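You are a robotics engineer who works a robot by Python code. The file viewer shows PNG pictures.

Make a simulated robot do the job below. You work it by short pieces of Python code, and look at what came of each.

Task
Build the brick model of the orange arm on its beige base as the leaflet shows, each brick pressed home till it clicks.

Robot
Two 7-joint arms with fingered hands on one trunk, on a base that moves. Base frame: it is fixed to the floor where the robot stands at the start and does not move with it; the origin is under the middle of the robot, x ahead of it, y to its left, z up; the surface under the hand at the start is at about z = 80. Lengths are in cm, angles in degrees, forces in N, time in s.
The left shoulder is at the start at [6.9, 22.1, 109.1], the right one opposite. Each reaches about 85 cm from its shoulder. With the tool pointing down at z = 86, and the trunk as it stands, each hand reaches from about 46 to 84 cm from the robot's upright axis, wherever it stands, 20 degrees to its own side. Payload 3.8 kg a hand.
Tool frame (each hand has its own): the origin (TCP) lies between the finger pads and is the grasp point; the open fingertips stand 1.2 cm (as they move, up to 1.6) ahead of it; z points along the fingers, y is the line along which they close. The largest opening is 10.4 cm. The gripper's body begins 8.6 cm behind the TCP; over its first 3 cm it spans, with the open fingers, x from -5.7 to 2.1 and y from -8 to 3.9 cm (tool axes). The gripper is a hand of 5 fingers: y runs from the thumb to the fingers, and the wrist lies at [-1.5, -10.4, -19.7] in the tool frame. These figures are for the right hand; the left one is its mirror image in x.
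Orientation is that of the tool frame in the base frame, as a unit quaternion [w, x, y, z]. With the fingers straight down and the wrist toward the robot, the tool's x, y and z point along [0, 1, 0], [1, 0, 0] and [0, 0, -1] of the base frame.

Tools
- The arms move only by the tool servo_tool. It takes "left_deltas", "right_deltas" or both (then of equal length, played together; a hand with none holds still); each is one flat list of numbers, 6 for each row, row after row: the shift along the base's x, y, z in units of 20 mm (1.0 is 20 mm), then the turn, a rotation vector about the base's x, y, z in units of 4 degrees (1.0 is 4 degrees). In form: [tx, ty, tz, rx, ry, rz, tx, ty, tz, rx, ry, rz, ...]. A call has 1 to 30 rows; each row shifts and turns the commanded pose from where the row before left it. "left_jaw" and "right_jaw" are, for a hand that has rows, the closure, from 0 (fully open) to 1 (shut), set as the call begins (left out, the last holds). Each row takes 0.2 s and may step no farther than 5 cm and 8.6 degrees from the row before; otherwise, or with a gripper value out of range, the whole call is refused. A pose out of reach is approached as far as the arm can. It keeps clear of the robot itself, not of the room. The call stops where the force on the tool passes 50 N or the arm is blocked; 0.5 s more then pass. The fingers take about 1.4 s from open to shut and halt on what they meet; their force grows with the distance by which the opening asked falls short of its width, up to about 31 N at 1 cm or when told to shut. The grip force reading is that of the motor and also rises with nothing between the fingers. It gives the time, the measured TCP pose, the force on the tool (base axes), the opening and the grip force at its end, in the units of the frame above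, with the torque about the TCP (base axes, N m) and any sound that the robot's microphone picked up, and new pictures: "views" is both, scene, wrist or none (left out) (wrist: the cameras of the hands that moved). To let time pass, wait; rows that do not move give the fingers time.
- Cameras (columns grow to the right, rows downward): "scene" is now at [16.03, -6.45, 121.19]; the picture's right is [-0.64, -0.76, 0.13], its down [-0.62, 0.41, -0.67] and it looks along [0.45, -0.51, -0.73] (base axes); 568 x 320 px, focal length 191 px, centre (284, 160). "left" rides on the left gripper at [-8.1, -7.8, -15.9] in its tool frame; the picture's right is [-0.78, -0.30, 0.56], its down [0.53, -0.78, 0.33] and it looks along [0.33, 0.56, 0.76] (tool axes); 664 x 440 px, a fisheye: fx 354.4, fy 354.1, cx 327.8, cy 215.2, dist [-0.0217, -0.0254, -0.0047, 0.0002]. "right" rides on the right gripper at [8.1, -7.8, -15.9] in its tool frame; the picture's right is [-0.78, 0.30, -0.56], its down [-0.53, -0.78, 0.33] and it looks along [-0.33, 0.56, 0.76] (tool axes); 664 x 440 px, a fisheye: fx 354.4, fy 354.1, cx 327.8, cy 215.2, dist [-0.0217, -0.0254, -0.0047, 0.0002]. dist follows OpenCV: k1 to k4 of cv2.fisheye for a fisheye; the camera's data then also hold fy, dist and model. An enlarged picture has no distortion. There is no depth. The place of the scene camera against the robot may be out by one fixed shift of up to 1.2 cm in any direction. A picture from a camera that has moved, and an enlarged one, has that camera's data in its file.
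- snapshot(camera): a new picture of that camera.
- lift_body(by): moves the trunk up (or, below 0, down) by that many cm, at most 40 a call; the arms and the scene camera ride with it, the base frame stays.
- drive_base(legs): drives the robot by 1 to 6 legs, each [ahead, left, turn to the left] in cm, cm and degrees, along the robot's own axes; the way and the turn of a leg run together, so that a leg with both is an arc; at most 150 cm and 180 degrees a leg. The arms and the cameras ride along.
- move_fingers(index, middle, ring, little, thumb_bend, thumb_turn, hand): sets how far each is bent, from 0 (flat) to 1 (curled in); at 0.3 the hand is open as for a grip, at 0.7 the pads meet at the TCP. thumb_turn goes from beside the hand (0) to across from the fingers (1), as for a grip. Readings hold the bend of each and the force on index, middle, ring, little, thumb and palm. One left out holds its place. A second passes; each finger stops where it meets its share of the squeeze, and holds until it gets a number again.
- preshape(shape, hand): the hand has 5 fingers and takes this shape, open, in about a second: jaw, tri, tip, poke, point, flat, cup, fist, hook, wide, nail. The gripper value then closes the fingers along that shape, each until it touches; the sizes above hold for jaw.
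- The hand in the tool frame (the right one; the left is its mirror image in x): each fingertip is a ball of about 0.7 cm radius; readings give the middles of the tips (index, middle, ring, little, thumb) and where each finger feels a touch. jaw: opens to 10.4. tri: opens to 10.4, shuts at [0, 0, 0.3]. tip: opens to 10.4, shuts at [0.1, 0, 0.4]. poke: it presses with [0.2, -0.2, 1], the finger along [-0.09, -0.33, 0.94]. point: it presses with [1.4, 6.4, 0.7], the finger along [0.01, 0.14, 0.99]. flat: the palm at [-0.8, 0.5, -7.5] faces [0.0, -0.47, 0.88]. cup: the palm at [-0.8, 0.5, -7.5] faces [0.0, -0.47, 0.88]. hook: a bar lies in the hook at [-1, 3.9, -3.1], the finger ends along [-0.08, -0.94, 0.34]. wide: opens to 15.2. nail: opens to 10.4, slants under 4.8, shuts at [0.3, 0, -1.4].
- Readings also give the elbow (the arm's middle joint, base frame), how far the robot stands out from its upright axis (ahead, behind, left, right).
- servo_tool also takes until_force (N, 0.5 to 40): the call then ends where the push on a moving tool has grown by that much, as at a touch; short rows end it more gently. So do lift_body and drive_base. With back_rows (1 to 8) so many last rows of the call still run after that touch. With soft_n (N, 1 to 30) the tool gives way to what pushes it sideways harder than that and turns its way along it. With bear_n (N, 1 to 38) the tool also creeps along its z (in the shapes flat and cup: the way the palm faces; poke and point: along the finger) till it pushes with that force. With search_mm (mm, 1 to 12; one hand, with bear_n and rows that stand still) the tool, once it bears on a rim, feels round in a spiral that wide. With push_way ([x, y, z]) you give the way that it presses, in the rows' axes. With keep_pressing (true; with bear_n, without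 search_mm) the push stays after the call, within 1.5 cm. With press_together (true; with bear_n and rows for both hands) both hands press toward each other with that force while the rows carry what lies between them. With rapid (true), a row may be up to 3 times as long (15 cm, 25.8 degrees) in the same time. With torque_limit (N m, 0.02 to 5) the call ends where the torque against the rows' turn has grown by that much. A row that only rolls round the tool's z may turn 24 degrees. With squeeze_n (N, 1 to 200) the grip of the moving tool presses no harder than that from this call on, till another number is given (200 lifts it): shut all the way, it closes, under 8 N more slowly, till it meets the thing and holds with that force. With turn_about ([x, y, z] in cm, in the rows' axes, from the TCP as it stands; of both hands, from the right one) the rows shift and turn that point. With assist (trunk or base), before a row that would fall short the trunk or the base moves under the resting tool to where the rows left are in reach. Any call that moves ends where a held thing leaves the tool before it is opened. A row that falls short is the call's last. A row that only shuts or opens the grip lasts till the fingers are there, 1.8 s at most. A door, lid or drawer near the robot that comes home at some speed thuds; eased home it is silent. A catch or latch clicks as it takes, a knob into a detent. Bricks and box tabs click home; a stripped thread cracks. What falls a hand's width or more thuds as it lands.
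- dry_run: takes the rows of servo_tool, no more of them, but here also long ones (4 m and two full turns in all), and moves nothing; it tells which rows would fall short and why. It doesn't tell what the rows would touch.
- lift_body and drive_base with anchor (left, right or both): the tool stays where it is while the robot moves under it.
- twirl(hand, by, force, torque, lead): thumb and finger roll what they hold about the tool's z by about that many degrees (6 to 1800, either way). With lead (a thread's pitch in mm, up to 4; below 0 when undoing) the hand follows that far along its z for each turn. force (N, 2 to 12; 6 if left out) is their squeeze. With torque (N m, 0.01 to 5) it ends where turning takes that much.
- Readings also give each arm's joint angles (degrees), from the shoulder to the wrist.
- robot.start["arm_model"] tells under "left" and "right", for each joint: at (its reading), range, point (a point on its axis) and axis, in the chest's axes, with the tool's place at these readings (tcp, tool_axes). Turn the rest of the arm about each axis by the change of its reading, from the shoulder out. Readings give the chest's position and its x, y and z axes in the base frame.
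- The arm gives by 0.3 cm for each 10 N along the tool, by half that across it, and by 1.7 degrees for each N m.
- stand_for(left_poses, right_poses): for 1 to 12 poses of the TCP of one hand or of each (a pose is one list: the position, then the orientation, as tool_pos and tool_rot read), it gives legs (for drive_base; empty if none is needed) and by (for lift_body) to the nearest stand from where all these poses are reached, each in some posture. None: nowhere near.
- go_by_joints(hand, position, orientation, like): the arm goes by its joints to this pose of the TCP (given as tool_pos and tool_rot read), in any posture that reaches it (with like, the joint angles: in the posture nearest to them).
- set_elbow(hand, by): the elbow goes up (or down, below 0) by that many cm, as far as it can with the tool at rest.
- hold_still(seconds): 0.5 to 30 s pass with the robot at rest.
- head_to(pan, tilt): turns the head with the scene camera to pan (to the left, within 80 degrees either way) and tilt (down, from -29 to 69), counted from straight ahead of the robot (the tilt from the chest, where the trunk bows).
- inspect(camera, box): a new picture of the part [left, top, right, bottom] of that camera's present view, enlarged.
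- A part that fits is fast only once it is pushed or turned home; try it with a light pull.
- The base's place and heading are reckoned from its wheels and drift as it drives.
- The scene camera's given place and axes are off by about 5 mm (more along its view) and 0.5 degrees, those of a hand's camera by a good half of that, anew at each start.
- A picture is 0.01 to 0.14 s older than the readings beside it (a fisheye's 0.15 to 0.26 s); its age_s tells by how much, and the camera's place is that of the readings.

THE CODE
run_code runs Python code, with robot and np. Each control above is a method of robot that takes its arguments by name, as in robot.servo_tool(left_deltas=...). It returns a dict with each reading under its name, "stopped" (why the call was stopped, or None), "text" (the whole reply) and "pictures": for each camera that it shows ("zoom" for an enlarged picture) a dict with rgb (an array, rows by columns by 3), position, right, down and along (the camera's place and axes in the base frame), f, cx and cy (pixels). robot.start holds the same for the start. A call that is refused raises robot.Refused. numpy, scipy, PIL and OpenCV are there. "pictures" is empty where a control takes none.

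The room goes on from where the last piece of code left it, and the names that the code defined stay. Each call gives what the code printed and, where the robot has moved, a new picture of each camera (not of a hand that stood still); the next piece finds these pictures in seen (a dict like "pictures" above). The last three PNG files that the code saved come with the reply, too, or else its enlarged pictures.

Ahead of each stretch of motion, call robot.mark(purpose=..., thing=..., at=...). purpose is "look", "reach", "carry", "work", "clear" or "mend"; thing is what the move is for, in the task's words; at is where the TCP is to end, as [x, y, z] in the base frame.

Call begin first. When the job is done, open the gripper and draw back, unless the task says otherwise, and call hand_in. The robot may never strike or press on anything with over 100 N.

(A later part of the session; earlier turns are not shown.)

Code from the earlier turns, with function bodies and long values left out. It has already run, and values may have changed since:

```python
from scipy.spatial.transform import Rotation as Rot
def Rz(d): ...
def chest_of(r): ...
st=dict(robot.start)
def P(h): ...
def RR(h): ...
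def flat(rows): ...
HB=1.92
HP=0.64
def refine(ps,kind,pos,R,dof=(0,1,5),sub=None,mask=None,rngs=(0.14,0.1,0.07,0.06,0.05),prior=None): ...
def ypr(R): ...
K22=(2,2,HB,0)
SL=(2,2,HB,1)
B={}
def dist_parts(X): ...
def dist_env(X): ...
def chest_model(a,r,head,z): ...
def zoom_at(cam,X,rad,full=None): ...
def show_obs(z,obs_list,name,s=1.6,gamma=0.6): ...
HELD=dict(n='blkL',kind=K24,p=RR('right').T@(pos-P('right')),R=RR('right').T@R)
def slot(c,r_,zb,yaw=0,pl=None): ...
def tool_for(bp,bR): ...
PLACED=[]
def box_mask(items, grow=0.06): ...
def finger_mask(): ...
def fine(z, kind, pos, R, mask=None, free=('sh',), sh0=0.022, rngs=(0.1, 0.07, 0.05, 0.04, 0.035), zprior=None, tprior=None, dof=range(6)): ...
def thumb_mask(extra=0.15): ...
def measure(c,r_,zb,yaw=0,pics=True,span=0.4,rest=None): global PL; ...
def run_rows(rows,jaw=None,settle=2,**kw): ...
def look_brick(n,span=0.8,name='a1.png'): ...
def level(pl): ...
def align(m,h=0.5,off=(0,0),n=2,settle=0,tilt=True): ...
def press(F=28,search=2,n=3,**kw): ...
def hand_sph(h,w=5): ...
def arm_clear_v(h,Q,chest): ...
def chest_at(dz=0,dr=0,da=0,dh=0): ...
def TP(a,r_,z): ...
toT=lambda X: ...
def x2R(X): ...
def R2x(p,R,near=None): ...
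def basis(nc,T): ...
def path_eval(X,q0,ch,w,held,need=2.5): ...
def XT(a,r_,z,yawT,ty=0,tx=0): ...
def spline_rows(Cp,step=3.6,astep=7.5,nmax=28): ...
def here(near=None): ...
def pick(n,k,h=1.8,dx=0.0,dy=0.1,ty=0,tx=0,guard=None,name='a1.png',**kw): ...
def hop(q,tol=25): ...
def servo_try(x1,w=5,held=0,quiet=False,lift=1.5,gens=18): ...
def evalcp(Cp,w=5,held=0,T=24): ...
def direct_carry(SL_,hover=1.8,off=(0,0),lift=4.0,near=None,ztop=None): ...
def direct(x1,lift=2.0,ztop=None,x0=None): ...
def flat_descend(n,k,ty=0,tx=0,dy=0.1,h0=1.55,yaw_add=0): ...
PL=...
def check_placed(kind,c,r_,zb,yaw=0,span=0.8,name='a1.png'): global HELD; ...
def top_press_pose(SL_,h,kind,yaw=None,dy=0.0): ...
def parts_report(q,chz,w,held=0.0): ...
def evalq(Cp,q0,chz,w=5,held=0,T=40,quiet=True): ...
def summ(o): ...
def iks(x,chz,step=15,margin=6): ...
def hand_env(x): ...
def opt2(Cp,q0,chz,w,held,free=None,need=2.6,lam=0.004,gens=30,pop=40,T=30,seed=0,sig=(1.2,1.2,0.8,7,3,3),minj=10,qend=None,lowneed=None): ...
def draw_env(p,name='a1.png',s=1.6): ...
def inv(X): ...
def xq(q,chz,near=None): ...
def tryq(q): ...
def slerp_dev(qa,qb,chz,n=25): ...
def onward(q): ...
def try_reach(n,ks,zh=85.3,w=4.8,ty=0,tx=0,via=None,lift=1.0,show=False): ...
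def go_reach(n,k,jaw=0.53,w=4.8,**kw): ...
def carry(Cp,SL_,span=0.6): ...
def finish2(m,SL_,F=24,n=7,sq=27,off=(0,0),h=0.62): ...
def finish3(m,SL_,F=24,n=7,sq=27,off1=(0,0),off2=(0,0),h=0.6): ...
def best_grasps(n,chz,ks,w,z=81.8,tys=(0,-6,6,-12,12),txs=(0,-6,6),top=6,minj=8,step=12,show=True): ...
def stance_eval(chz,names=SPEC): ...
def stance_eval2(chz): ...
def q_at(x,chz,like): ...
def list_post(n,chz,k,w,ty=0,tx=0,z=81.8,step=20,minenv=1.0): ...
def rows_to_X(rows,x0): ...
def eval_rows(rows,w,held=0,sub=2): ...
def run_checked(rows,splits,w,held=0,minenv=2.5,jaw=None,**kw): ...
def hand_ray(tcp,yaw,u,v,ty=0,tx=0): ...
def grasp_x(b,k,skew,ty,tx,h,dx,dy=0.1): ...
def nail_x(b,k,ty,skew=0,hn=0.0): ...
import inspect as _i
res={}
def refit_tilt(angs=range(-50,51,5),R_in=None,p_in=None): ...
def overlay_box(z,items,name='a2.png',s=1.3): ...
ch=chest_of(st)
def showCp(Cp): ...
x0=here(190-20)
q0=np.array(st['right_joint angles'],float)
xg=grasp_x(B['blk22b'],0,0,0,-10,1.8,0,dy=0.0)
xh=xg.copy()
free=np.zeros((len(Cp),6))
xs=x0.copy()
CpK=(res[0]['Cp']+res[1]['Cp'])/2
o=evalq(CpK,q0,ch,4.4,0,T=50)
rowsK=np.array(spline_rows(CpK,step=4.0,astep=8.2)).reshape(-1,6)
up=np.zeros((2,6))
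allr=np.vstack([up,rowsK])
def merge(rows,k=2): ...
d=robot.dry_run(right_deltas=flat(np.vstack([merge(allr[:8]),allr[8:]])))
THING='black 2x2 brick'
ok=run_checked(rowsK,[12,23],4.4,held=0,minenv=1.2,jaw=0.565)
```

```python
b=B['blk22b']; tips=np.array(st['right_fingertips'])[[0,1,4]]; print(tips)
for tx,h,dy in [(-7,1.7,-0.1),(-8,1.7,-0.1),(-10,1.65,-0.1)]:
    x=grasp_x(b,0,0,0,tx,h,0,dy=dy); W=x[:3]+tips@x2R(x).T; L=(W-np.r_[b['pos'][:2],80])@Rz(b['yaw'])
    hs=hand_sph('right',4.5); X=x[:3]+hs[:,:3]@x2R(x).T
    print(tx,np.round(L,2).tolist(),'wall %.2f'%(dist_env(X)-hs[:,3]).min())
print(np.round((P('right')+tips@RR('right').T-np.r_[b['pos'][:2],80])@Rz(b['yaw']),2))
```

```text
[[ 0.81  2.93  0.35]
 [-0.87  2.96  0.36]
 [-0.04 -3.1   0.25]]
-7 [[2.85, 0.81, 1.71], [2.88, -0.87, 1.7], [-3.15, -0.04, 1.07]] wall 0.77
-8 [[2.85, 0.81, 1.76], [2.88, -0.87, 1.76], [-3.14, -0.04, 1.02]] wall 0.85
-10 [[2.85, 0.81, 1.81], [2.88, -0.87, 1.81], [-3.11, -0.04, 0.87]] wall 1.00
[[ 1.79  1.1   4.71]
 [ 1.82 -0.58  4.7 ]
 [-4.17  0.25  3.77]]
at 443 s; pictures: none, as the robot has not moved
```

```python
robot.mark(purpose='reach',thing=THING,at=[float(v) for v in b['pos']+[0,0,1.6]])
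ok=pick('blk22b',0,h=1.62,dx=0.0,dy=-0.05,ty=0,tx=-6,guard=5,squeeze_n=22)
print(ok)
```

```text
sim rows 2 err 0.01 jm 7 maxstep 6 arm clr 7.2 hand clr 0.7 self True qend [ -28.   23.   86.   62. -136.   42.  162.]
pos [55.61, -85.8, 81.51] ypr [-27.11  -6.02  -0.05] F [0.8, 0.5, 0.8] T [-0.01, 0.04, 0.01] w 4.5 ff [0.1, 0.1, 0.1, 0.0, 0.2, 0.0] q [-28.1, 23.8, 85.8, 60.9, -136.1, 41.7, 162.0] t 445.3
   stopped: None {}
pos [55.59, -85.79, 81.49] ypr [-27.11  -6.02  -0.05] F [-0.2, -0.2, 0.2] T [0.01, 0.0, 0.03] w 2.43 ff [10.4, 10.4, 0.0, 0.1, 20.8, 0.1] q [-28.1, 23.8, 85.8, 60.9, -136.2, 41.7, 162.0] t 447.3
   stopped: None {'right_mean force': [-0.08, -0.15, 0.08], 'right_touch': [[0.85, 1.62, 0.26], [-0.93, 1.55, 0.22], None, None, [0.01, -1.66, 0.31]]}
in hand [ 0.13 -0.37  1.53] world [ 55.46 -85.58  79.93] [-28.54  -0.92  -0.18] {'n': 225, 'N': 241, 'mad': 0.0051, 'sh': 0.036} tips [[0.92, 1.94, 0.42], [-0.91, 1.84, 0.38], [-2.42, -0.66, -6.47], [-3.58, -0.66, -6.91], [-0.02, -2.1, 0.3]]
True
at 447 s; pictures: scene, right, a1.png
```

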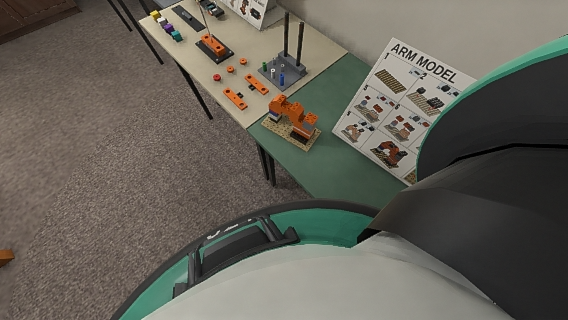

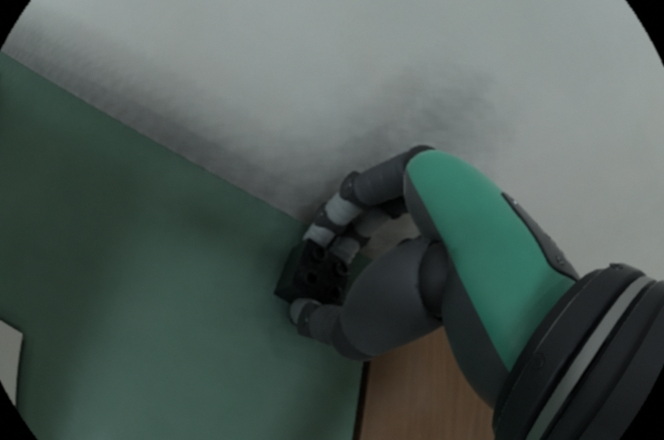

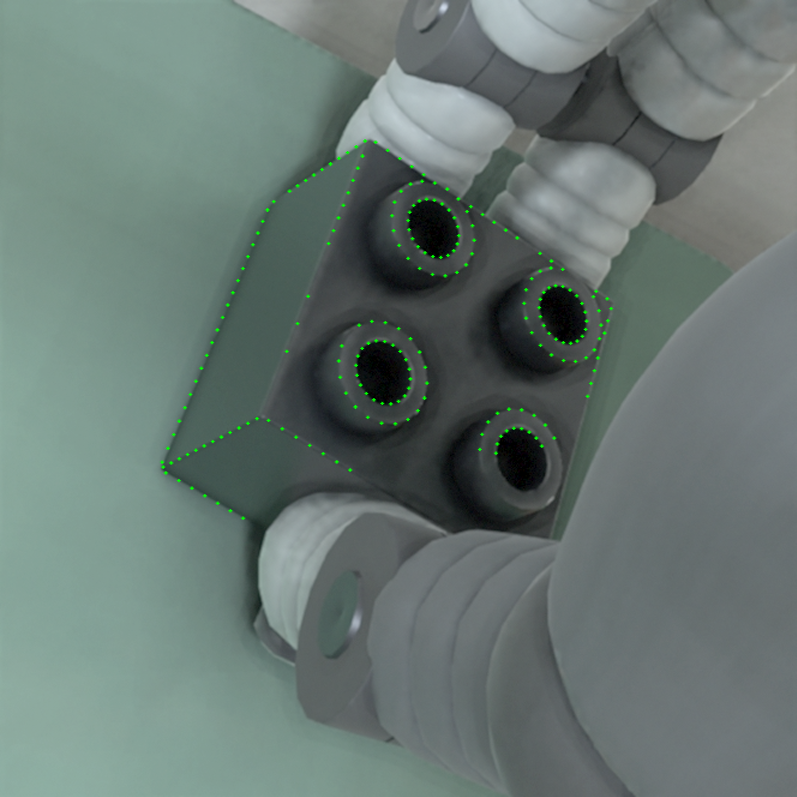

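```python
x0=here(-27); q0=np.array(st['right_joint angles'],float); ch=chest_of(st)
for yw in (0,90,180,270):
    bp,bR=slot(4.5,2.5,5*HB+HP,yw,pl=level(PL)); tp,tR=tool_for(bp+[0,0,3.1],bR)
    x1=R2x(tp,tR,170)
    if abs(x1[3]-172)<20: break
SLOT=(4.5,2.5,5*HB+HP,yw); print(SLOT,x1)
a=x0.copy(); a[2]+=3.5; a[:2]+=(TP(-1.0,0,0)-TP(0,0,0))[:2]
c=x1.copy(); c[2]+=1.8
mid=CpK[1:-1][::-1].copy()
mid[-1]=XT(13,22,98.5,184,-3,-9); mid[-2,2]=91.5
Cp=np.vstack([x0,a,mid,c,x1])
free=np.zeros((len(Cp),6)); free[2:-2]=1
o=opt2(Cp,q0,ch,2.5,1,free=free,need=3.0,gens=30,T=50,minj=8,sig=(1.5,1.5,1.0,5,3,3),lam=0.03)
print(summ(o),o['cost']); showCp(o['Cp']); print(np.round(o['env'],1)); print(np.round(o['low'],1)); print(np.round(o['Q'][::6]))
rowsC=np.array(spline_rows(o['Cp'],step=4.0,astep=8.2)).reshape(-1,6); print(len(rowsC))
d=robot.dry_run(right_deltas=flat(np.vstack([merge(rowsC[:6]),rowsC[6:-8],merge(rowsC[-8:])]))); print(d['text'][:500])
```

```text
(4.5, 2.5, 10.24, 270) [ 40.14  -9.69  95.59 173.77   0.15  -5.1 ]
env 1.1 self 5.6 mj 7 |q6| 42 err 0.26 step 8 [ -28.   23.   86.   61. -137.   42.  162.] -> [ 36.  36. -29.  83. -92. 108.  86.] 4.724658488384588
    [53.2 74.7 81.5] yawT -7 [-0. -6.]
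    [52.2 74.7 85. ] yawT -7 [-0. -6.]
    [45.  77.9 87.9] yawT 3 [ 3. -7.]
    [30.6 77.3 90.9] yawT 34 [2. 0.]
    [18.8 68.2 89.2] yawT 105 [ 2. -4.]
    [12.9 44.2 91.4] yawT 165 [ -1. -13.]
    [12.9 21.9 98.4] yawT 183 [-4. -9.]
    [12.2  8.8 97.4] yawT 194 [ 0. -5.]
    [12.2  8.8 95.6] yawT 194 [ 0. -5.]
[ 1.1  1.6  2.3  3.1  2.6  2.6  3.3  4.5  6.   7.7  9.4 11.1 12.4 11.7 11.  10.4  9.5  8.8  8.2  7.6  7.   6.6  6.4  5.7  5.8  6.4  7.1  7.9  8.7
  7.9  7.2  6.7  6.3  6.1  6.   6.1  6.3  6.5  6.8  7.1  7.4  7.7  8.4  8.   7.8  7.9  8.1  8.4  8.6  8.8]
[-2.5 -1.3 -0.3  0.6  1.3  2.   2.6  3.1  3.6  4.   4.4  4.8  5.2  5.5  5.7  5.9  6.   6.1  6.1  6.1  6.   6.   5.9  5.8  5.8  5.9  6.   6.1  6.3
  6.5  6.9  7.2  7.7  8.2  8.8  9.5 10.2 10.8  9.5  7.7  5.6  4.   3.7  3.2  2.5  2.4  2.1  1.8  1.3  0.7]
[[ -28.   23.   86.   61. -137.   42.  162.]
 [ -35.   13.   92.   77. -126.   52.  154.]
 [ -42.    4.   97.   85. -106.   67.  131.]
 [ -47.   -3.   98.   89.  -93.   87.  102.]
 [ -53.   -6.   85.  100.  -88.  104.   73.]
 [ -58.    2.   61.  122.  -88.  107.   67.]
 [ -38.   29.   36.  128.  -88.  108.   84.]
 [   5.   44.   -1.  110.  -87.  107.   94.]
 [  36.   37.  -28.   85.  -91.  108.   87.]]
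34
every row is in reach
right fingertips at the last pose, as now bent (base frame): [[38.0, -10.5, 95.4], [38.3, -8.8, 95.4], [41.7, -7.6, 101.9], [41.9, -6.4, 102.4], [42.2, -10.1, 95.1]]
at 447 s; pictures: scene
```

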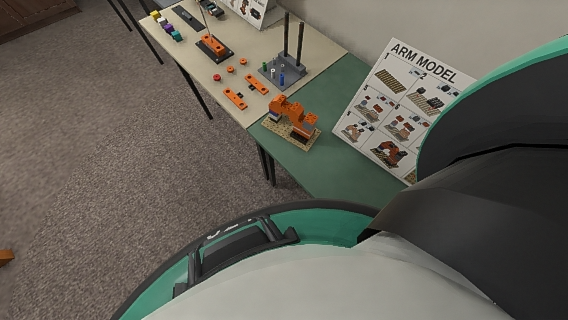

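```python
robot.mark(purpose='carry',thing=THING,at=[float(v) for v in x1[:3]-np.array([0,0,3.1])])
ok=run_checked(rowsC,[17],2.5,held=1,minenv=1.0)
if ok: m=measure(*SLOT,span=0.5)
```

```text
rest: env 1.1 self 5.7 mj 7 |q6| 42 err 0.13 step 6 [ -28.   23.   86.   61. -137.   42.  162.] -> [ 36.  36. -28.  83. -92. 108.  86.]
pos [27.08, -64.35, 90.02] ypr [88.23 -5.48  1.12] F [-0.5, -0.5, 0.1] T [0.01, -0.02, -0.01] w 2.42 ff [10.3, 10.5, 0.0, 0.0, 20.7, 0.0] q [-51.4, -6.8, 83.3, 104.7, -89.7, 108.7, 69.4] t 451.2
   stopped: None {'right_touch': [[0.93, 1.38, 0.29], [-0.89, 1.54, 0.34], None, None, [-0.09, -1.66, 0.3]]}
   rest: env 6.2 self 5.3 mj 5 |q6| 108 err 0.12 step 6 [-51.  -6.  83. 104. -90. 108.  69.] -> [ 35.  35. -26.  84. -93. 109.  86.]
pos [40.16, -9.76, 95.44] ypr [173.58  -5.42   0.22] F [-0.5, 0.0, 0.1] T [-0.01, -0.03, -0.01] w 2.43 ff [10.3, 10.3, 0.0, 0.1, 20.5, 0.0] q [40.1, 41.8, -37.2, 84.0, -84.5, 102.4, 86.9] t 455.4
   stopped: None {'right_mean force': [0.14, 0.06, -0.67], 'right_touch': [[0.79, 1.52, 0.35], [-0.89, 1.48, 0.22], None, None, [-0.05, -1.58, 0.33]]}
held {'n': 221, 'N': 232, 'mad': 0.0049, 'sh': 0.033} in hand [-0.04 -0.39  1.62] shift [-0.16 -0.01  0.09] [-0.56 -0.63 -0.03] | plate [ 40.27 -11.46  79.79] [-98.07  -0.     0.07] {'n': 1329, 'N': 1399, 'mad': 0.0066, 'sh': 0.023} 0.32
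ERROR plate axes [-0.11 -0.1   3.12] ypr [-0.32 -0.05 -1.03]
at 455 s; pictures: scene, right, a1.png
```

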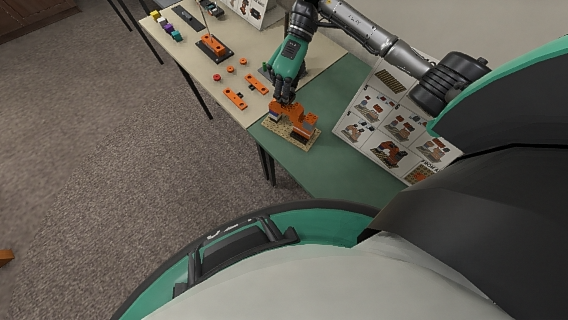

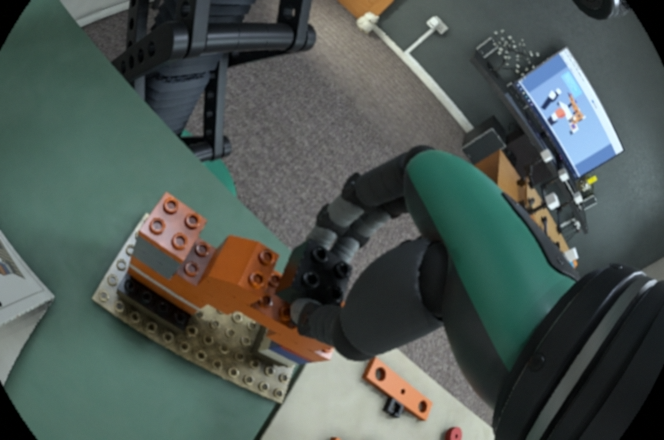

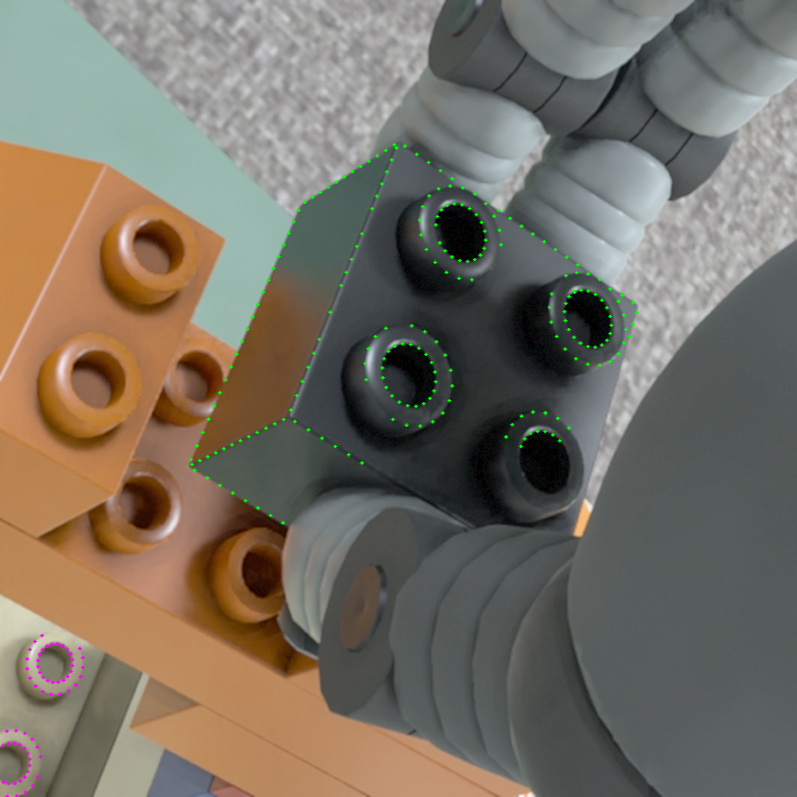

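```python
def ref_slope(m,fr=None,name='a2.png'):
    sp,sR=slot(6.5,2.5,5*HB+HP,0)
    z=zoom_at('right',sp+PL[1]@np.array([-1.2,0,1.5]),4.5,fr)
    tm,fm=thumb_mask(),finger_mask(); bm=box_mask([(HELD['kind'],m['pos'],m['R'])]); mk=lambda p,W: tm(p,W)&fm(p,W)&bm(p,W)
    pos,R,info,_=refine(z,SL,sp,sR,dof=(0,1,5),mask=mk,rngs=(0.14,0.1,0.07,0.05))
    print('slope xy fit',PL[1].T@(pos-sp),ypr(sR.T@R),info)
    pos2,R2,info,o=fine(z,SL,pos,R,mk,dof=(0,1,2,5),rngs=(0.07,0.05,0.04))
    print('slope xyz fit',PL[1].T@(pos2-sp),ypr(sR.T@R2),info)
    if name: show_obs(z,[(o,pos2,R2)],name,1.2)
    return pos2,R2
sp2,sR2=ref_slope(m)
print('brick rel. slope', PL[1].T@(m['pos']-sp2)+[3.2,0,0])
```

```text
slope xy fit [ 0.01 -0.02  0.  ] [0.26 0.   0.  ] {'n': 191, 'N': 194, 'mad': 0.0065}
slope xyz fit [0.02 0.01 0.05] [0.55 0.   0.  ] {'n': 183, 'N': 194, 'mad': 0.0058, 'sh': 0.029}
brick rel. slope [-0.13 -0.12  3.07]
at 455 s; pictures: a2.png
```

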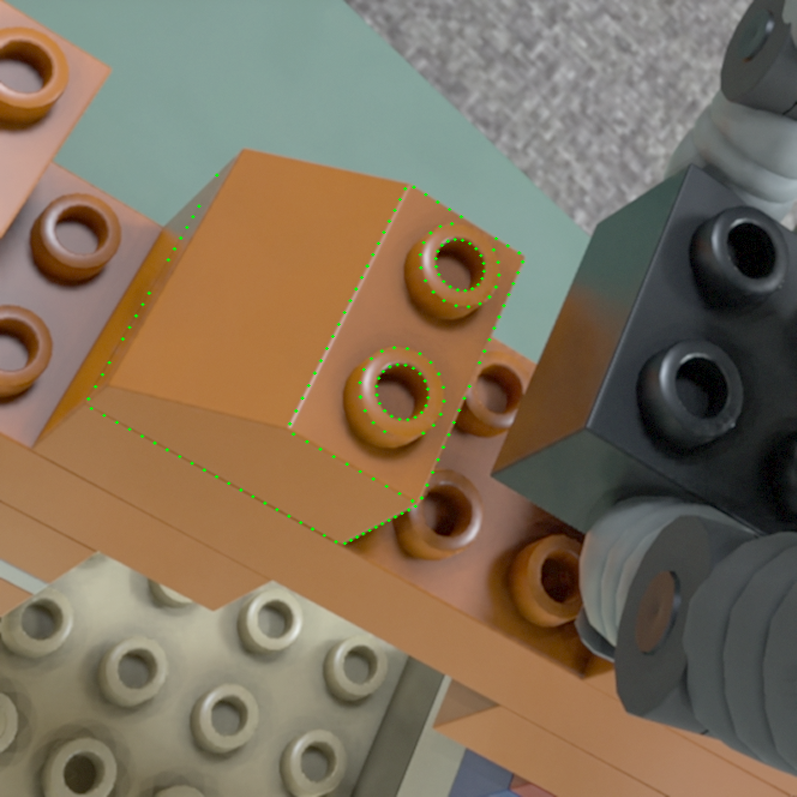

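```python
r=align(m,h=2.15,n=2,settle=2,off=(0.02,0))
m=measure(*SLOT,span=0.3)
sp2,sR2=ref_slope(m)
print('brick rel. slope', PL[1].T@(m['pos']-sp2)+[3.2,0,0], ypr(sR2.T@m['R']))
```

```text
pos [40.24, -10.0, 94.5] ypr [174.24  -4.22   0.05] F [0.1, -0.1, 0.1] T [-0.01, -0.01, -0.03] w 2.43 ff [10.3, 10.2, 0.0, 0.1, 20.4, 0.0] q [39.5, 42.0, -37.8, 84.2, -85.6, 101.6, 85.8] t 456.2
   stopped: None {'right_mean force': [0.4, 0.02, -0.28], 'right_touch': [[0.85, 1.6, 0.28], [-0.92, 1.52, 0.25], None, None, [0.0, -1.59, 0.38]]}
held {'n': 211, 'N': 225, 'mad': 0.0048, 'sh': 0.031} in hand [-0.08 -0.36  1.43] shift [-0.04  0.03 -0.19] [-0.07 -0.15 -0.04] | plate [ 40.34 -11.44  79.97] [-98.     0.22   0.33] {'n': 1325, 'N': 1377, 'mad': 0.0066, 'sh': 0.025} 0.29
ERROR plate axes [0.04 0.02 2.2 ] ypr [ 0.17 -0.02 -0.23]
slope xy fit [ 0.03 -0.01  0.  ] [ 0.26  0.   -0.  ] {'n': 188, 'N': 194, 'mad': 0.0064}
slope xyz fit [0.03 0.01 0.02] [ 0.5  0.  -0. ] {'n': 185, 'N': 194, 'mad': 0.0061, 'sh': 0.025}
brick rel. slope [0.02 0.01 2.17] [-90.33  -0.23   0.03]
at 456 s; pictures: scene, right, a1.png, a2.png
```

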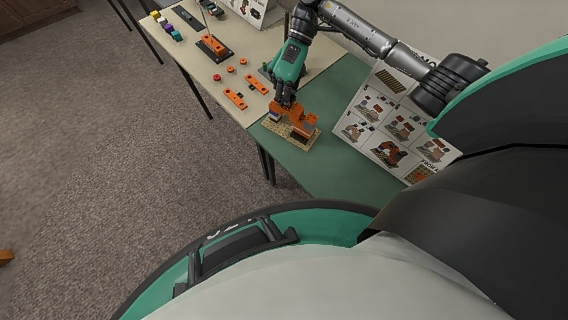

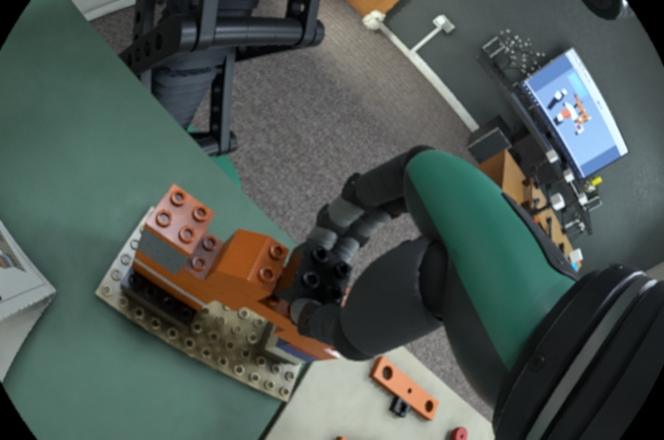

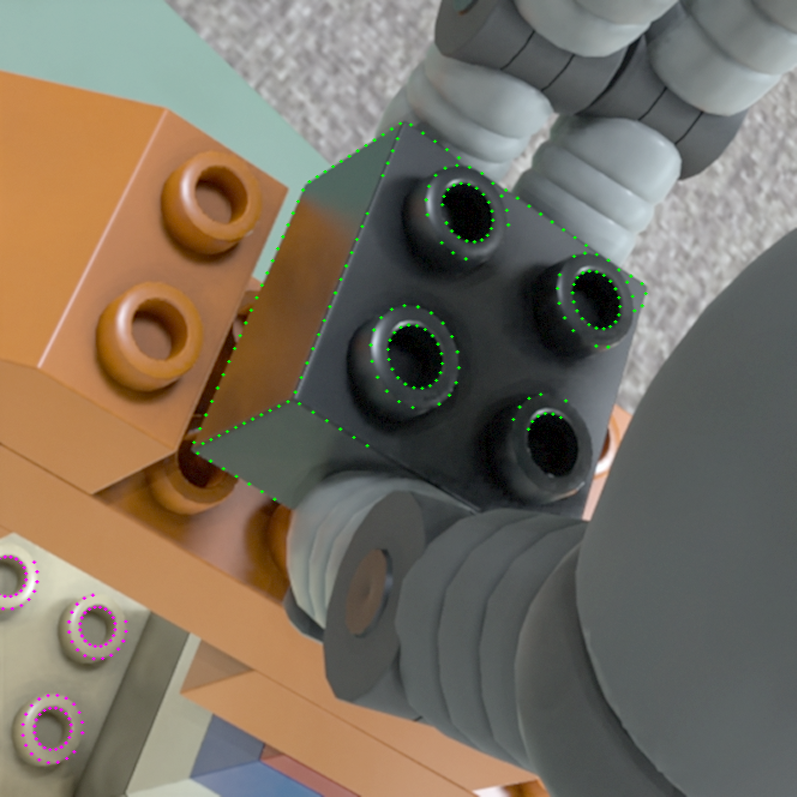

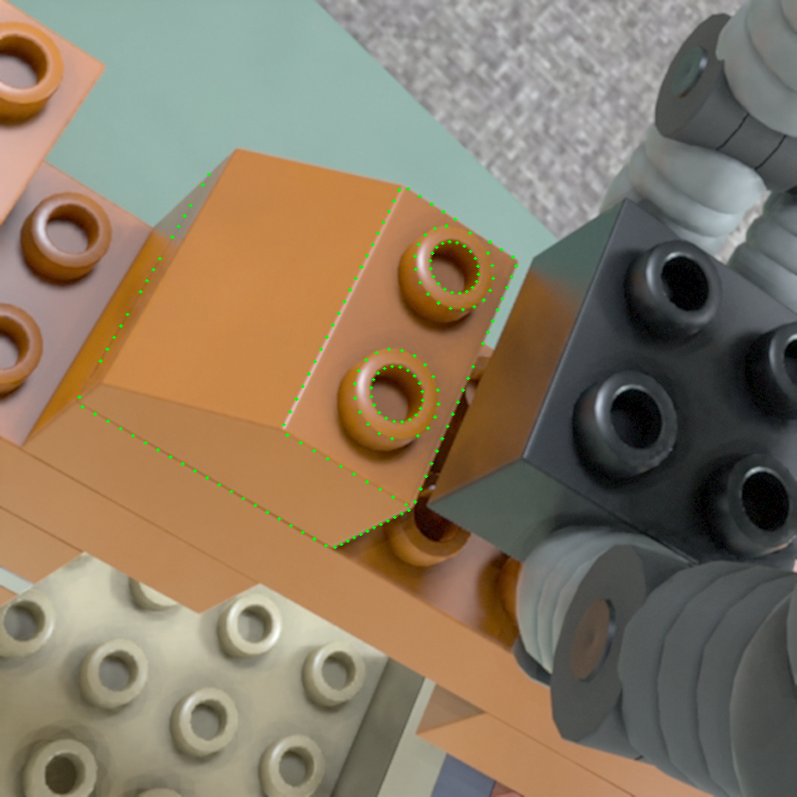

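```python
rows=np.zeros((5,6)); rows[:,2]=-np.array([0.2,0.25,0.4,0.5,0.35])/2
st.pop('heard',None)
r=run_rows(rows,settle=0,until_force=5)
m=measure(*SLOT,span=0.3)
```

```text
pos [40.18, -9.93, 92.8] ypr [174.07  -4.22   0.06] F [-0.1, 0.9, 1.1] T [-0.03, 0.01, 0.01] w 2.41 ff [10.5, 11.2, 0.0, 0.0, 21.7, 0.0] q [38.6, 41.6, -38.6, 82.8, -86.6, 100.2, 84.0] t 457.6
   stopped: None {'right_touch': [[0.66, 1.63, 0.24], [-0.89, 1.48, 0.3], None, None, [-0.11, -1.59, 0.34]]}
held {'n': 212, 'N': 239, 'mad': 0.0047, 'sh': 0.03} in hand [-0.05 -0.17  1.47] shift [0.03 0.19 0.04] [ 0.82  0.13 -0.08] | plate [ 40.04 -11.43  79.77] [-98.19   0.12  -0.07] {'n': 1267, 'N': 1327, 'mad': 0.0068, 'sh': 0.024} 0.3
ERROR plate axes [ 0.02 -0.03  0.67] ypr [1.02 0.15 0.3 ]
at 458 s; pictures: scene, right, a1.png
```

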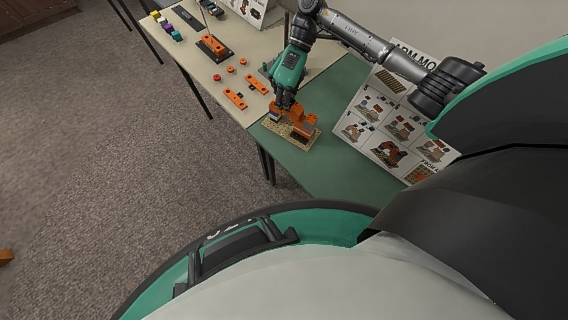

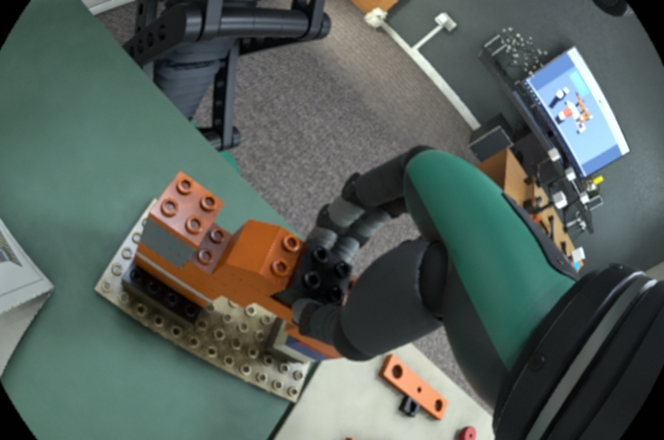

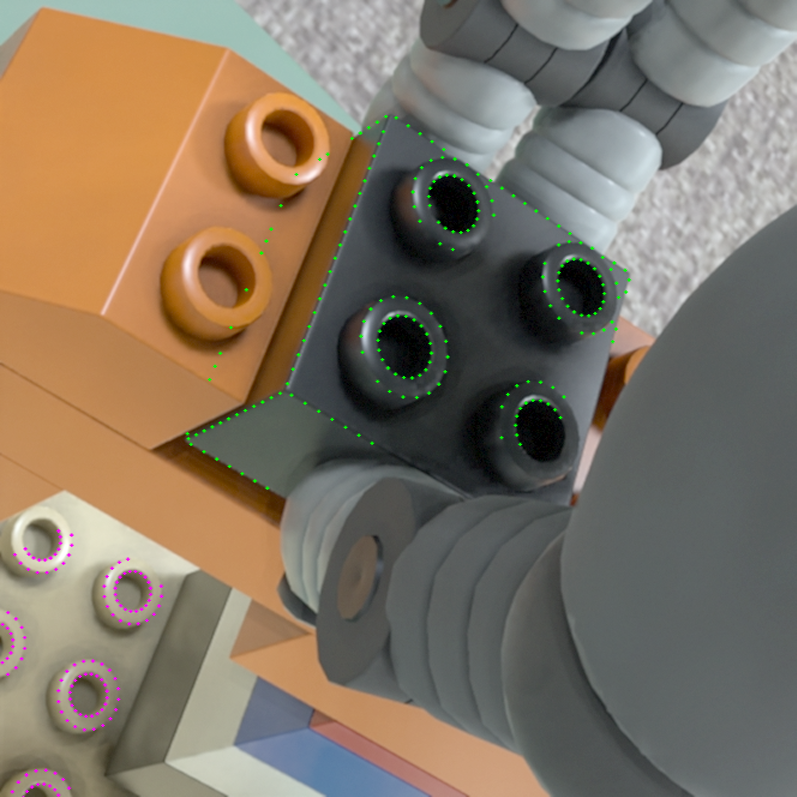

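```python
st.pop('heard',None)
rows=np.zeros((1,6)); rows[0,2]=-0.1
r=run_rows(rows,settle=0)
r=press(F=24,search=0,n=7,push_way=(0,0,-1),squeeze_n=27,right_jaw=1.0)
print(r.get('heard'))
m=measure(*SLOT,span=0.3)
```

```text
pos [40.21, -10.01, 92.81] ypr [174.08  -4.23  -0.11] F [0.7, -0.5, 2.3] T [0.0, -0.03, -0.05] w 2.42 ff [11.1, 11.2, 0.1, 0.1, 22.6, 0.0] q [38.6, 41.5, -38.7, 82.6, -86.7, 100.1, 83.8] t 458.3
   stopped: None {'right_touch': [[0.69, 1.59, 0.38], [-0.96, 1.49, 0.27], None, None, [-0.12, -1.59, 0.32]]}
pos [40.18, -9.8, 92.32] ypr [174.09  -4.32  -0.35] F [0.7, -1.1, 24.6] T [-0.08, 0.01, -0.08] w 2.38 ff [14.8, 15.5, 0.1, 0.0, 30.9, 0.1] q [38.5, 41.1, -39.0, 81.5, -87.0, 99.4, 82.8] t 460.0
   stopped: None {'right_mean force': [1.58, 0.51, 16.82], 'right_touch': [[0.88, 1.49, 0.28], [-0.72, 1.54, 0.23], None, None, [0.01, -1.7, 0.35]], 'heard': 'click'}
click
held {'n': 202, 'N': 236, 'mad': 0.0042, 'sh': 0.026} in hand [ 0.03 -0.26  1.39] shift [ 0.09 -0.08 -0.07] [-0.14 -0.2   0.4 ] | plate [ 40.16 -11.46  80.06] [-97.99  -0.04   0.1 ] {'n': 1311, 'N': 1379, 'mad': 0.0068, 'sh': 0.025} 0.3
ERROR plate axes [-0.02 -0.04 -0.03] ypr [ 0.67  0.31 -0.18]
at 460 s; pictures: scene, right, a1.png
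```

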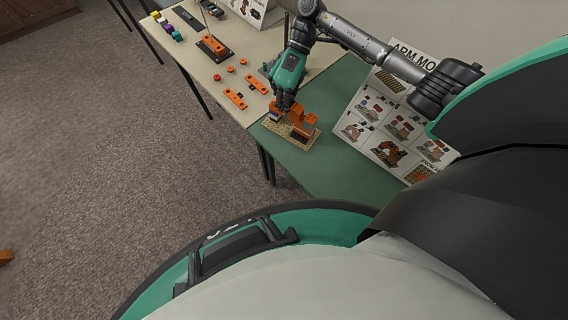

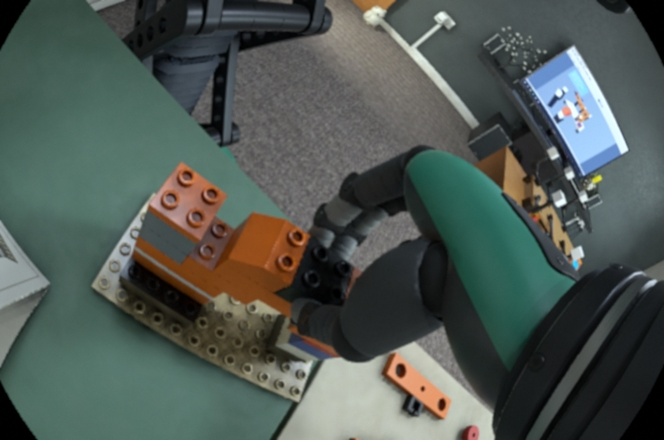

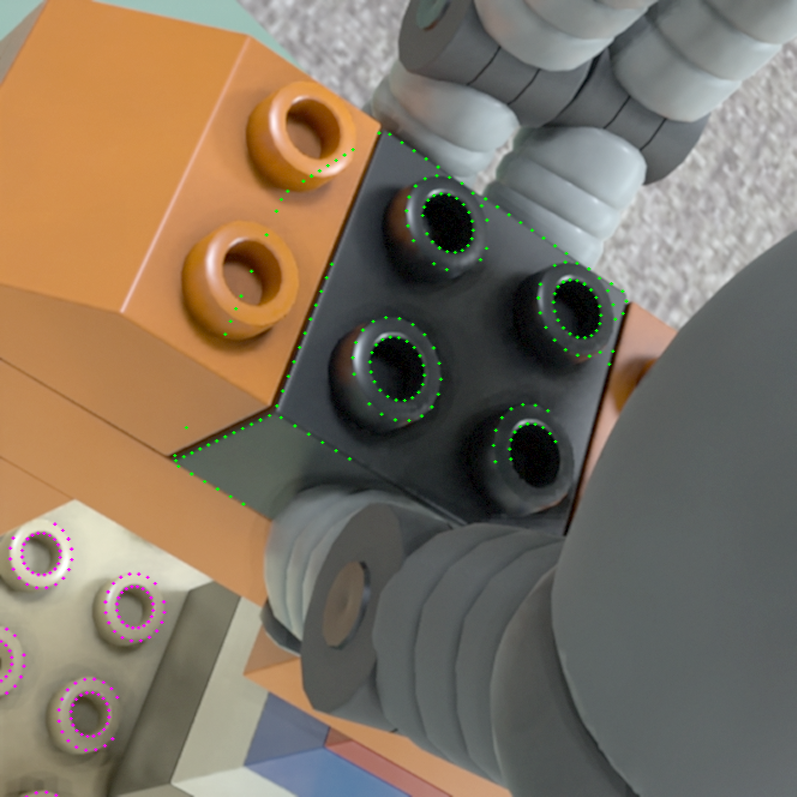

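```python
PLACED.append((K22,4.5,2.5,5*HB+HP,0))
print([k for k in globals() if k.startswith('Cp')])
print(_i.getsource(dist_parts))
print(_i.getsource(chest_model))
print(st['chest position'], toT(np.array(st['chest position'])))
try: showCp(CpA)
except Exception as e: print(e)
```

```text
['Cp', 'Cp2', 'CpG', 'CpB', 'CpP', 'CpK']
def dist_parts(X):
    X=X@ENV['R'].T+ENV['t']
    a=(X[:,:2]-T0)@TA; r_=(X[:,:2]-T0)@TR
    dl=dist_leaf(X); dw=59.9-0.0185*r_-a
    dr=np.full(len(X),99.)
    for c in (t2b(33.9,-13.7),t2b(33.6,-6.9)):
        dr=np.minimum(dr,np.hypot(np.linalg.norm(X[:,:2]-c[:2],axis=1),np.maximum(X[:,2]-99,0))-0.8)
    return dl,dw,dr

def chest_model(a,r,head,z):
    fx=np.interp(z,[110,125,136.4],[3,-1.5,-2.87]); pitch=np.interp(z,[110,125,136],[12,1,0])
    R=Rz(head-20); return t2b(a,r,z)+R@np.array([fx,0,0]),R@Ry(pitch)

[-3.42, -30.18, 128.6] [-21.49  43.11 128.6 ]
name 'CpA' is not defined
at 460 s; pictures: none, as the robot has not moved
```

```python
b=B['blkB']; hs=hand_sph('right',7.6)
for k in (0,2):
    print('k',k)
    for ty in (0,-5,-10,-15,-20):
        s='ty %3d: '%ty
        for tx in (-6,0,3,6,9):
            x=grasp_x(b,k,0,ty,tx,1.7,0); X=x[:3]+hs[:,:3]@x2R(x).T; dl,dw,dr=dist_parts(X)
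            s+=' tx%2d L%.1f W%.1f |'%(tx,(dl-hs[:,3]).min(),(dw-hs[:,3]).min())
        print(s)
for dz in (0,5,9):
  for dr,da in ((0,0),(-10,0),(-20,0),(0,4),(-10,4)):
    c=chest_at(dz,dr,da,0); s='dz %d dr %d da %d: '%(dz,dr,da)
    for ty,tx in ((-12,4),(-16,3)):
        x=grasp_x(b,0,0,ty,tx,1.7,0); Q=iks(x,c,step=10,margin=6)
        Q=Q[(Q[:,5]>0)&(Q[:,4]<0)] if len(Q) else Q
        if len(Q):
            ac=arm_clear_v('right',Q,c); i=ac.argmax(); s+=' (%d,%d) n%d arm %.1f %s'%(ty,tx,(ac>1.5).sum(),ac[i],np.round(Q[i]).astype(int).tolist())
    print(s)
```

```text
k 0
ty   0:  tx-6 L2.7 W2.9 | tx 0 L3.2 W2.6 | tx 3 L3.5 W2.5 | tx 6 L3.8 W2.3 | tx 9 L4.2 W2.2 |
ty  -5:  tx-6 L3.7 W2.6 | tx 0 L4.3 W2.4 | tx 3 L4.6 W2.2 | tx 6 L4.9 W2.1 | tx 9 L5.4 W2.0 |
ty -10:  tx-6 L4.8 W2.4 | tx 0 L5.4 W2.1 | tx 3 L5.8 W2.0 | tx 6 L6.2 W1.9 | tx 9 L6.7 W1.6 |
ty -15:  tx-6 L6.0 W2.1 | tx 0 L6.7 W1.9 | tx 3 L7.1 W1.8 | tx 6 L7.2 W1.4 | tx 9 L7.2 W0.7 |
ty -20:  tx-6 L7.2 W1.9 | tx 0 L7.4 W1.7 | tx 3 L7.5 W1.3 | tx 6 L7.6 W0.5 | tx 9 L7.7 W-0.2 |
k 2
ty   0:  tx-6 L8.0 W-5.0 | tx 0 L7.9 W-3.6 | tx 3 L7.8 W-2.9 | tx 6 L7.8 W-2.1 | tx 9 L7.8 W-1.4 |
ty  -5:  tx-6 L7.9 W-3.9 | tx 0 L7.9 W-2.4 | tx 3 L7.8 W-1.7 | tx 6 L7.8 W-0.9 | tx 9 L7.7 W-0.2 |
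ty -10:  tx-6 L7.4 W-2.8 | tx 0 L7.2 W-1.2 | tx 3 L7.1 W-0.5 | tx 6 L7.1 W0.2 | tx 9 L7.1 W0.9 |
ty -15:  tx-6 L6.7 W-1.6 | tx 0 L6.5 W-0.1 | tx 3 L6.4 W0.6 | tx 6 L6.4 W1.3 | tx 9 L6.4 W1.9 |
ty -20:  tx-6 L6.0 W-0.5 | tx 0 L5.8 W0.9 | tx 3 L5.8 W1.6 | tx 6 L5.7 W2.3 | tx 9 L5.8 W3.0 |
dz 0 dr 0 da 0:  (-12,4) n0 arm 1.1 [35, 89, -86, 73, -109, 60, -67] (-16,3) n0 arm 1.3 [54, 86, -105, 69, -107, 63, -71]
dz 0 dr -10 da 0:  (-12,4) n4 arm 2.2 [-51, 104, -33, 73, -85, 33, -69] (-16,3) n3 arm 2.5 [-59, 104, -24, 70, -82, 37, -73]
dz 0 dr -20 da 0:  (-12,4) n3 arm 2.0 [-46, 99, -49, 67, -73, 21, -82] (-16,3) n4 arm 2.4 [-57, 99, -38, 65, -73, 26, -84]
dz 0 dr 0 da 4:  (-12,4) n6 arm 3.1 [-59, 115, -21, 84, -87, 38, -54] (-16,3) n4 arm 3.5 [-59, 109, -13, 81, -91, 49, -59]
dz 0 dr -10 da 4:  (-12,4) n7 arm 3.2 [-50, 110, -40, 84, -91, 27, -54] (-16,3) n8 arm 3.7 [-55, 110, -34, 82, -86, 32, -60]
dz 5 dr 0 da 0:  (-12,4) n1 arm 1.6 [62, 78, -127, 61, -98, 51, -66] (-16,3) n1 arm 1.8 [59, 75, -124, 57, -96, 55, -71]
dz 5 dr -10 da 0:  (-12,4) n1 arm 1.7 [47, 85, -119, 62, -97, 41, -70] (-16,3) n2 arm 2.0 [47, 83, -119, 59, -95, 45, -74]
dz 5 dr -20 da 0:  (-12,4) n2 arm 1.7 [40, 84, -131, 55, -77, 25, -82] (-16,3) n2 arm 2.0 [40, 82, -130, 52, -76, 30, -85]
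dz 5 dr 0 da 4:  (-12,4) n3 arm 2.6 [69, 82, -132, 74, -107, 53, -56] (-16,3) n3 arm 3.0 [65, 80, -128, 70, -104, 57, -61]
dz 5 dr -10 da 4:  (-12,4) n1 arm 2.6 [22, 90, -93, 75, -109, 42, -58] (-16,3) n3 arm 3.1 [53, 88, -124, 72, -106, 46, -63]
dz 9 dr 0 da 0:  (-12,4) n1 arm 1.5 [56, 67, -133, 49, -85, 44, -70] (-16,3) n1 arm 1.6 [53, 64, -131, 43, -81, 48, -76]
dz 9 dr -10 da 0:  (-12,4) n2 arm 1.7 [46, 74, -131, 50, -82, 34, -74] (-16,3) n2 arm 1.9 [44, 71, -129, 46, -79, 39, -79]
dz 9 dr -20 da 0:  (-12,4) n0 arm 1.4 [31, 72, -135, 42, -52, 22, -95] (-16,3) n2 arm 1.6 [30, 70, -134, 38, -52, 27, -97]
dz 9 dr 0 da 4:  (-12,4) n4 arm 2.8 [64, 72, -138, 64, -97, 45, -56] (-16,3) n4 arm 3.1 [61, 69, -135, 60, -93, 49, -62]
dz 9 dr -10 da 4:  (-12,4) n4 arm 2.9 [56, 79, -138, 65, -98, 35, -57] (-16,3) n6 arm 3.3 [53, 77, -136, 62, -94, 39, -63]
at 460 s; pictures: none, as the robot has not moved
```

```python
import time
x0=here(172); q0=np.array(st['right_joint angles'],float)
def routeL(ty,tx,xs):
    xg=grasp_x(b,0,0,ty,tx,1.7,0); xg[3]+=360
    xh=xg.copy(); xh[2]+=3.3
    return np.vstack([xs,XT(16,9,99,205,0,0),XT(32,5,97,250,0,0),XT(46,10,92,295,-3,2),XT(51,24,88,312,-8,3),XT(51.5,40,86.5,314,ty,tx),xh]),xg
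xs=x0.copy(); xs[2]+=4
for dz,dr in ((0,0),(5,0)):
    c=chest_at(dz,dr,0,0) if (dz or dr) else chest_of(st)
    Cp,xg=routeL(-14,3,xs)
    qq=q0
    if dz or dr:
        Q=iks(xs,c,step=6,margin=3); qq=Q[np.abs(Q-q0).sum(1).argmin()]
    free=np.zeros((len(Cp),6)); free[1:-1]=1; free[-1,4:]=0.6
    t=time.time(); o=opt2(Cp,qq,c,7.6,0,free=free,need=2.5,gens=45,T=40,minj=8,sig=(2.5,2.5,2,10,4,4),lowneed=2.0,lam=0.006)
    print(dz,dr,summ(o),round(o['cost'],2),round(time.time()-t)); showCp(o['Cp']); print(np.round(o['env'],1)); print(np.round(o['Q'][::5])); res[(dz,dr)]=o
```

```text
0 0 env 2.0 self 23.3 mj 6 |q6| 63 err 0.22 step 9 [ 42.  43. -39.  84. -84. 102.  86.] -> [  49.   95.  -96.   80. -112.   63.  -65.] 0.7 9
    [12.3  8.8 96.3] yawT 194 [-0. -4.]
    [15.7  9.5 98.1] yawT 202 [-1.  6.]
    [30.7  5.2 94.7] yawT 243 [-2. 11.]
    [45.2 10.6 91. ] yawT 292 [-4.  9.]
    [50.1 24.5 87.9] yawT 309 [-9.  6.]
    [49.9 40.1 86.8] yawT 311 [-13.   5.]
    [51.3 49.2 85. ] yawT 314 [-10.   3.]
[ 8.4  8.4  8.4  8.6  8.9  9.3  9.8 10.2  9.5  8.3  7.2  6.6  6.3  6.1  6.5  6.5  6.   5.8  5.9  6.4  6.2  5.7  5.3  4.9  4.5  4.3  4.1  3.9  3.7
  3.5  3.3  3.3  3.2  3.1  3.   2.9  2.8  2.6  2.4  2. ]
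[[  42.   43.  -39.   84.  -84.  102.   86.]
 [  56.   47.  -54.   77.  -87.  107.   63.]
 [  68.   43.  -70.   56.  -95.  109.   20.]
 [  72.   39.  -78.   39. -105.  105.  -20.]
 [  71.   44.  -83.   38. -110.   98.  -45.]
 [  67.   56.  -85.   49. -112.   92.  -56.]
 [  62.   70.  -86.   63. -112.   87.  -62.]
 [  56.   85.  -90.   75. -111.   78.  -65.]]
5 0 env 2.0 self 22.4 mj 7 |q6| 60 err 0.14 step 9 [ 40.  41. -43.  78. -86.  97.  80.] -> [  42.   85.  -95.   70. -112.   60.  -63.] 0.37 10
    [12.3  8.8 96.3] yawT 194 [-0. -4.]
    [16.  10.1 98.1] yawT 206 [1. 4.]
    [30.4  6.8 96.2] yawT 247 [0. 8.]
    [44.5 11.3 91.9] yawT 293 [-2.  7.]
    [50.8 24.8 88.8] yawT 310 [-7.  6.]
    [50.1 41.2 87. ] yawT 310 [-13.   4.]
    [51.3 49.2 85. ] yawT 314 [-12.   1.]
[11.4 11.5 11.5 11.1 10.8 10.6 10.7 10.   8.6  7.4  6.3  5.5  5.1  4.7  5.   5.5  4.7  4.4  4.6  5.1  5.1  5.4  6.   5.8  5.3  4.9  4.5  4.2  3.8
  3.3  3.2  3.2  3.1  3.   2.9  2.8  2.7  2.6  2.4  2. ]
[[  40.   41.  -43.   78.  -86.   97.   80.]
 [  54.   43.  -58.   69.  -90.  106.   55.]
 [  65.   39.  -73.   49.  -98.  107.   14.]
 [  68.   36.  -80.   35. -108.  101.  -22.]
 [  66.   41.  -84.   34. -112.   93.  -44.]
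 [  62.   52.  -85.   43. -113.   86.  -56.]
 [  57.   65.  -87.   55. -112.   81.  -61.]
 [  49.   78.  -90.   66. -111.   72.  -63.]]
at 460 s; pictures: none, as the robot has not moved
```

```python
for dz in (0,3,5,7):
    c=chest_at(dz,0,0,0) if dz else chest_of(st)
    Q=iks(xs,c,step=6,margin=3); qq=Q[np.abs(Q-q0).sum(1).argmin()]
    for ty,tx in ((-12,3),(-15,3),(-15,5),(-18,2)):
        Cp=res[(5,0)]['Cp'].copy(); Cp[-1,4:]=ty,tx
        xg=grasp_x(b,0,0,ty,tx,1.7,0); xg[3]+=360
        X=np.vstack([basis(len(Cp),40)@Cp,np.linspace(Cp[-1],xg,5)[1:]])
        Qp,err,env,low,sc,mj=path_eval(X[None],qq,c,7.6,0)
        qe=Qp[0,-1]; ac=arm_clear_v('right',qe[None],c)[0]
        Qa=iks(xg,c,step=4,margin=4); Qa=Qa[(Qa[:,5]>0)&(Qa[:,4]<0)&(Qa[:,0]>0)]; aa=arm_clear_v('right',Qa,c); j=np.argsort(Qa[:,2])
        print(dz,ty,tx,'end env %.1f arm %.1f'%(env[0,-1],ac),np.round(qe),'| vs q3:',[(int(Qa[i,2]),round(aa[i],1)) for i in j[::max(1,len(j)//7)]])
```

```text
Traceback (most recent call last):
  File "code281", line 10, in <module>
    Qa=iks(xg,c,step=4,margin=4); Qa=Qa[(Qa[:,5]>0)&(Qa[:,4]<0)&(Qa[:,0]>0)]; aa=arm_clear_v('right',Qa,c); j=np.argsort(Qa[:,2])
                                                                                 ~~~~~~~~~~~^^^^^^^^^^^^^^
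  File "code62", line 18, in arm_clear_v
    return (np.minimum(dist_env(Xf),dt).reshape(len(Q),-1)-rad).min(1)
            ~~~~~~~~~~~~~~~~~~~~~~~~~~~~~~~~~~~^^^^^^^^^^^
ValueError: cannot reshape array of size 0 into shape (0,newaxis)
at 460 s; pictures: none, as the robot has not moved
```

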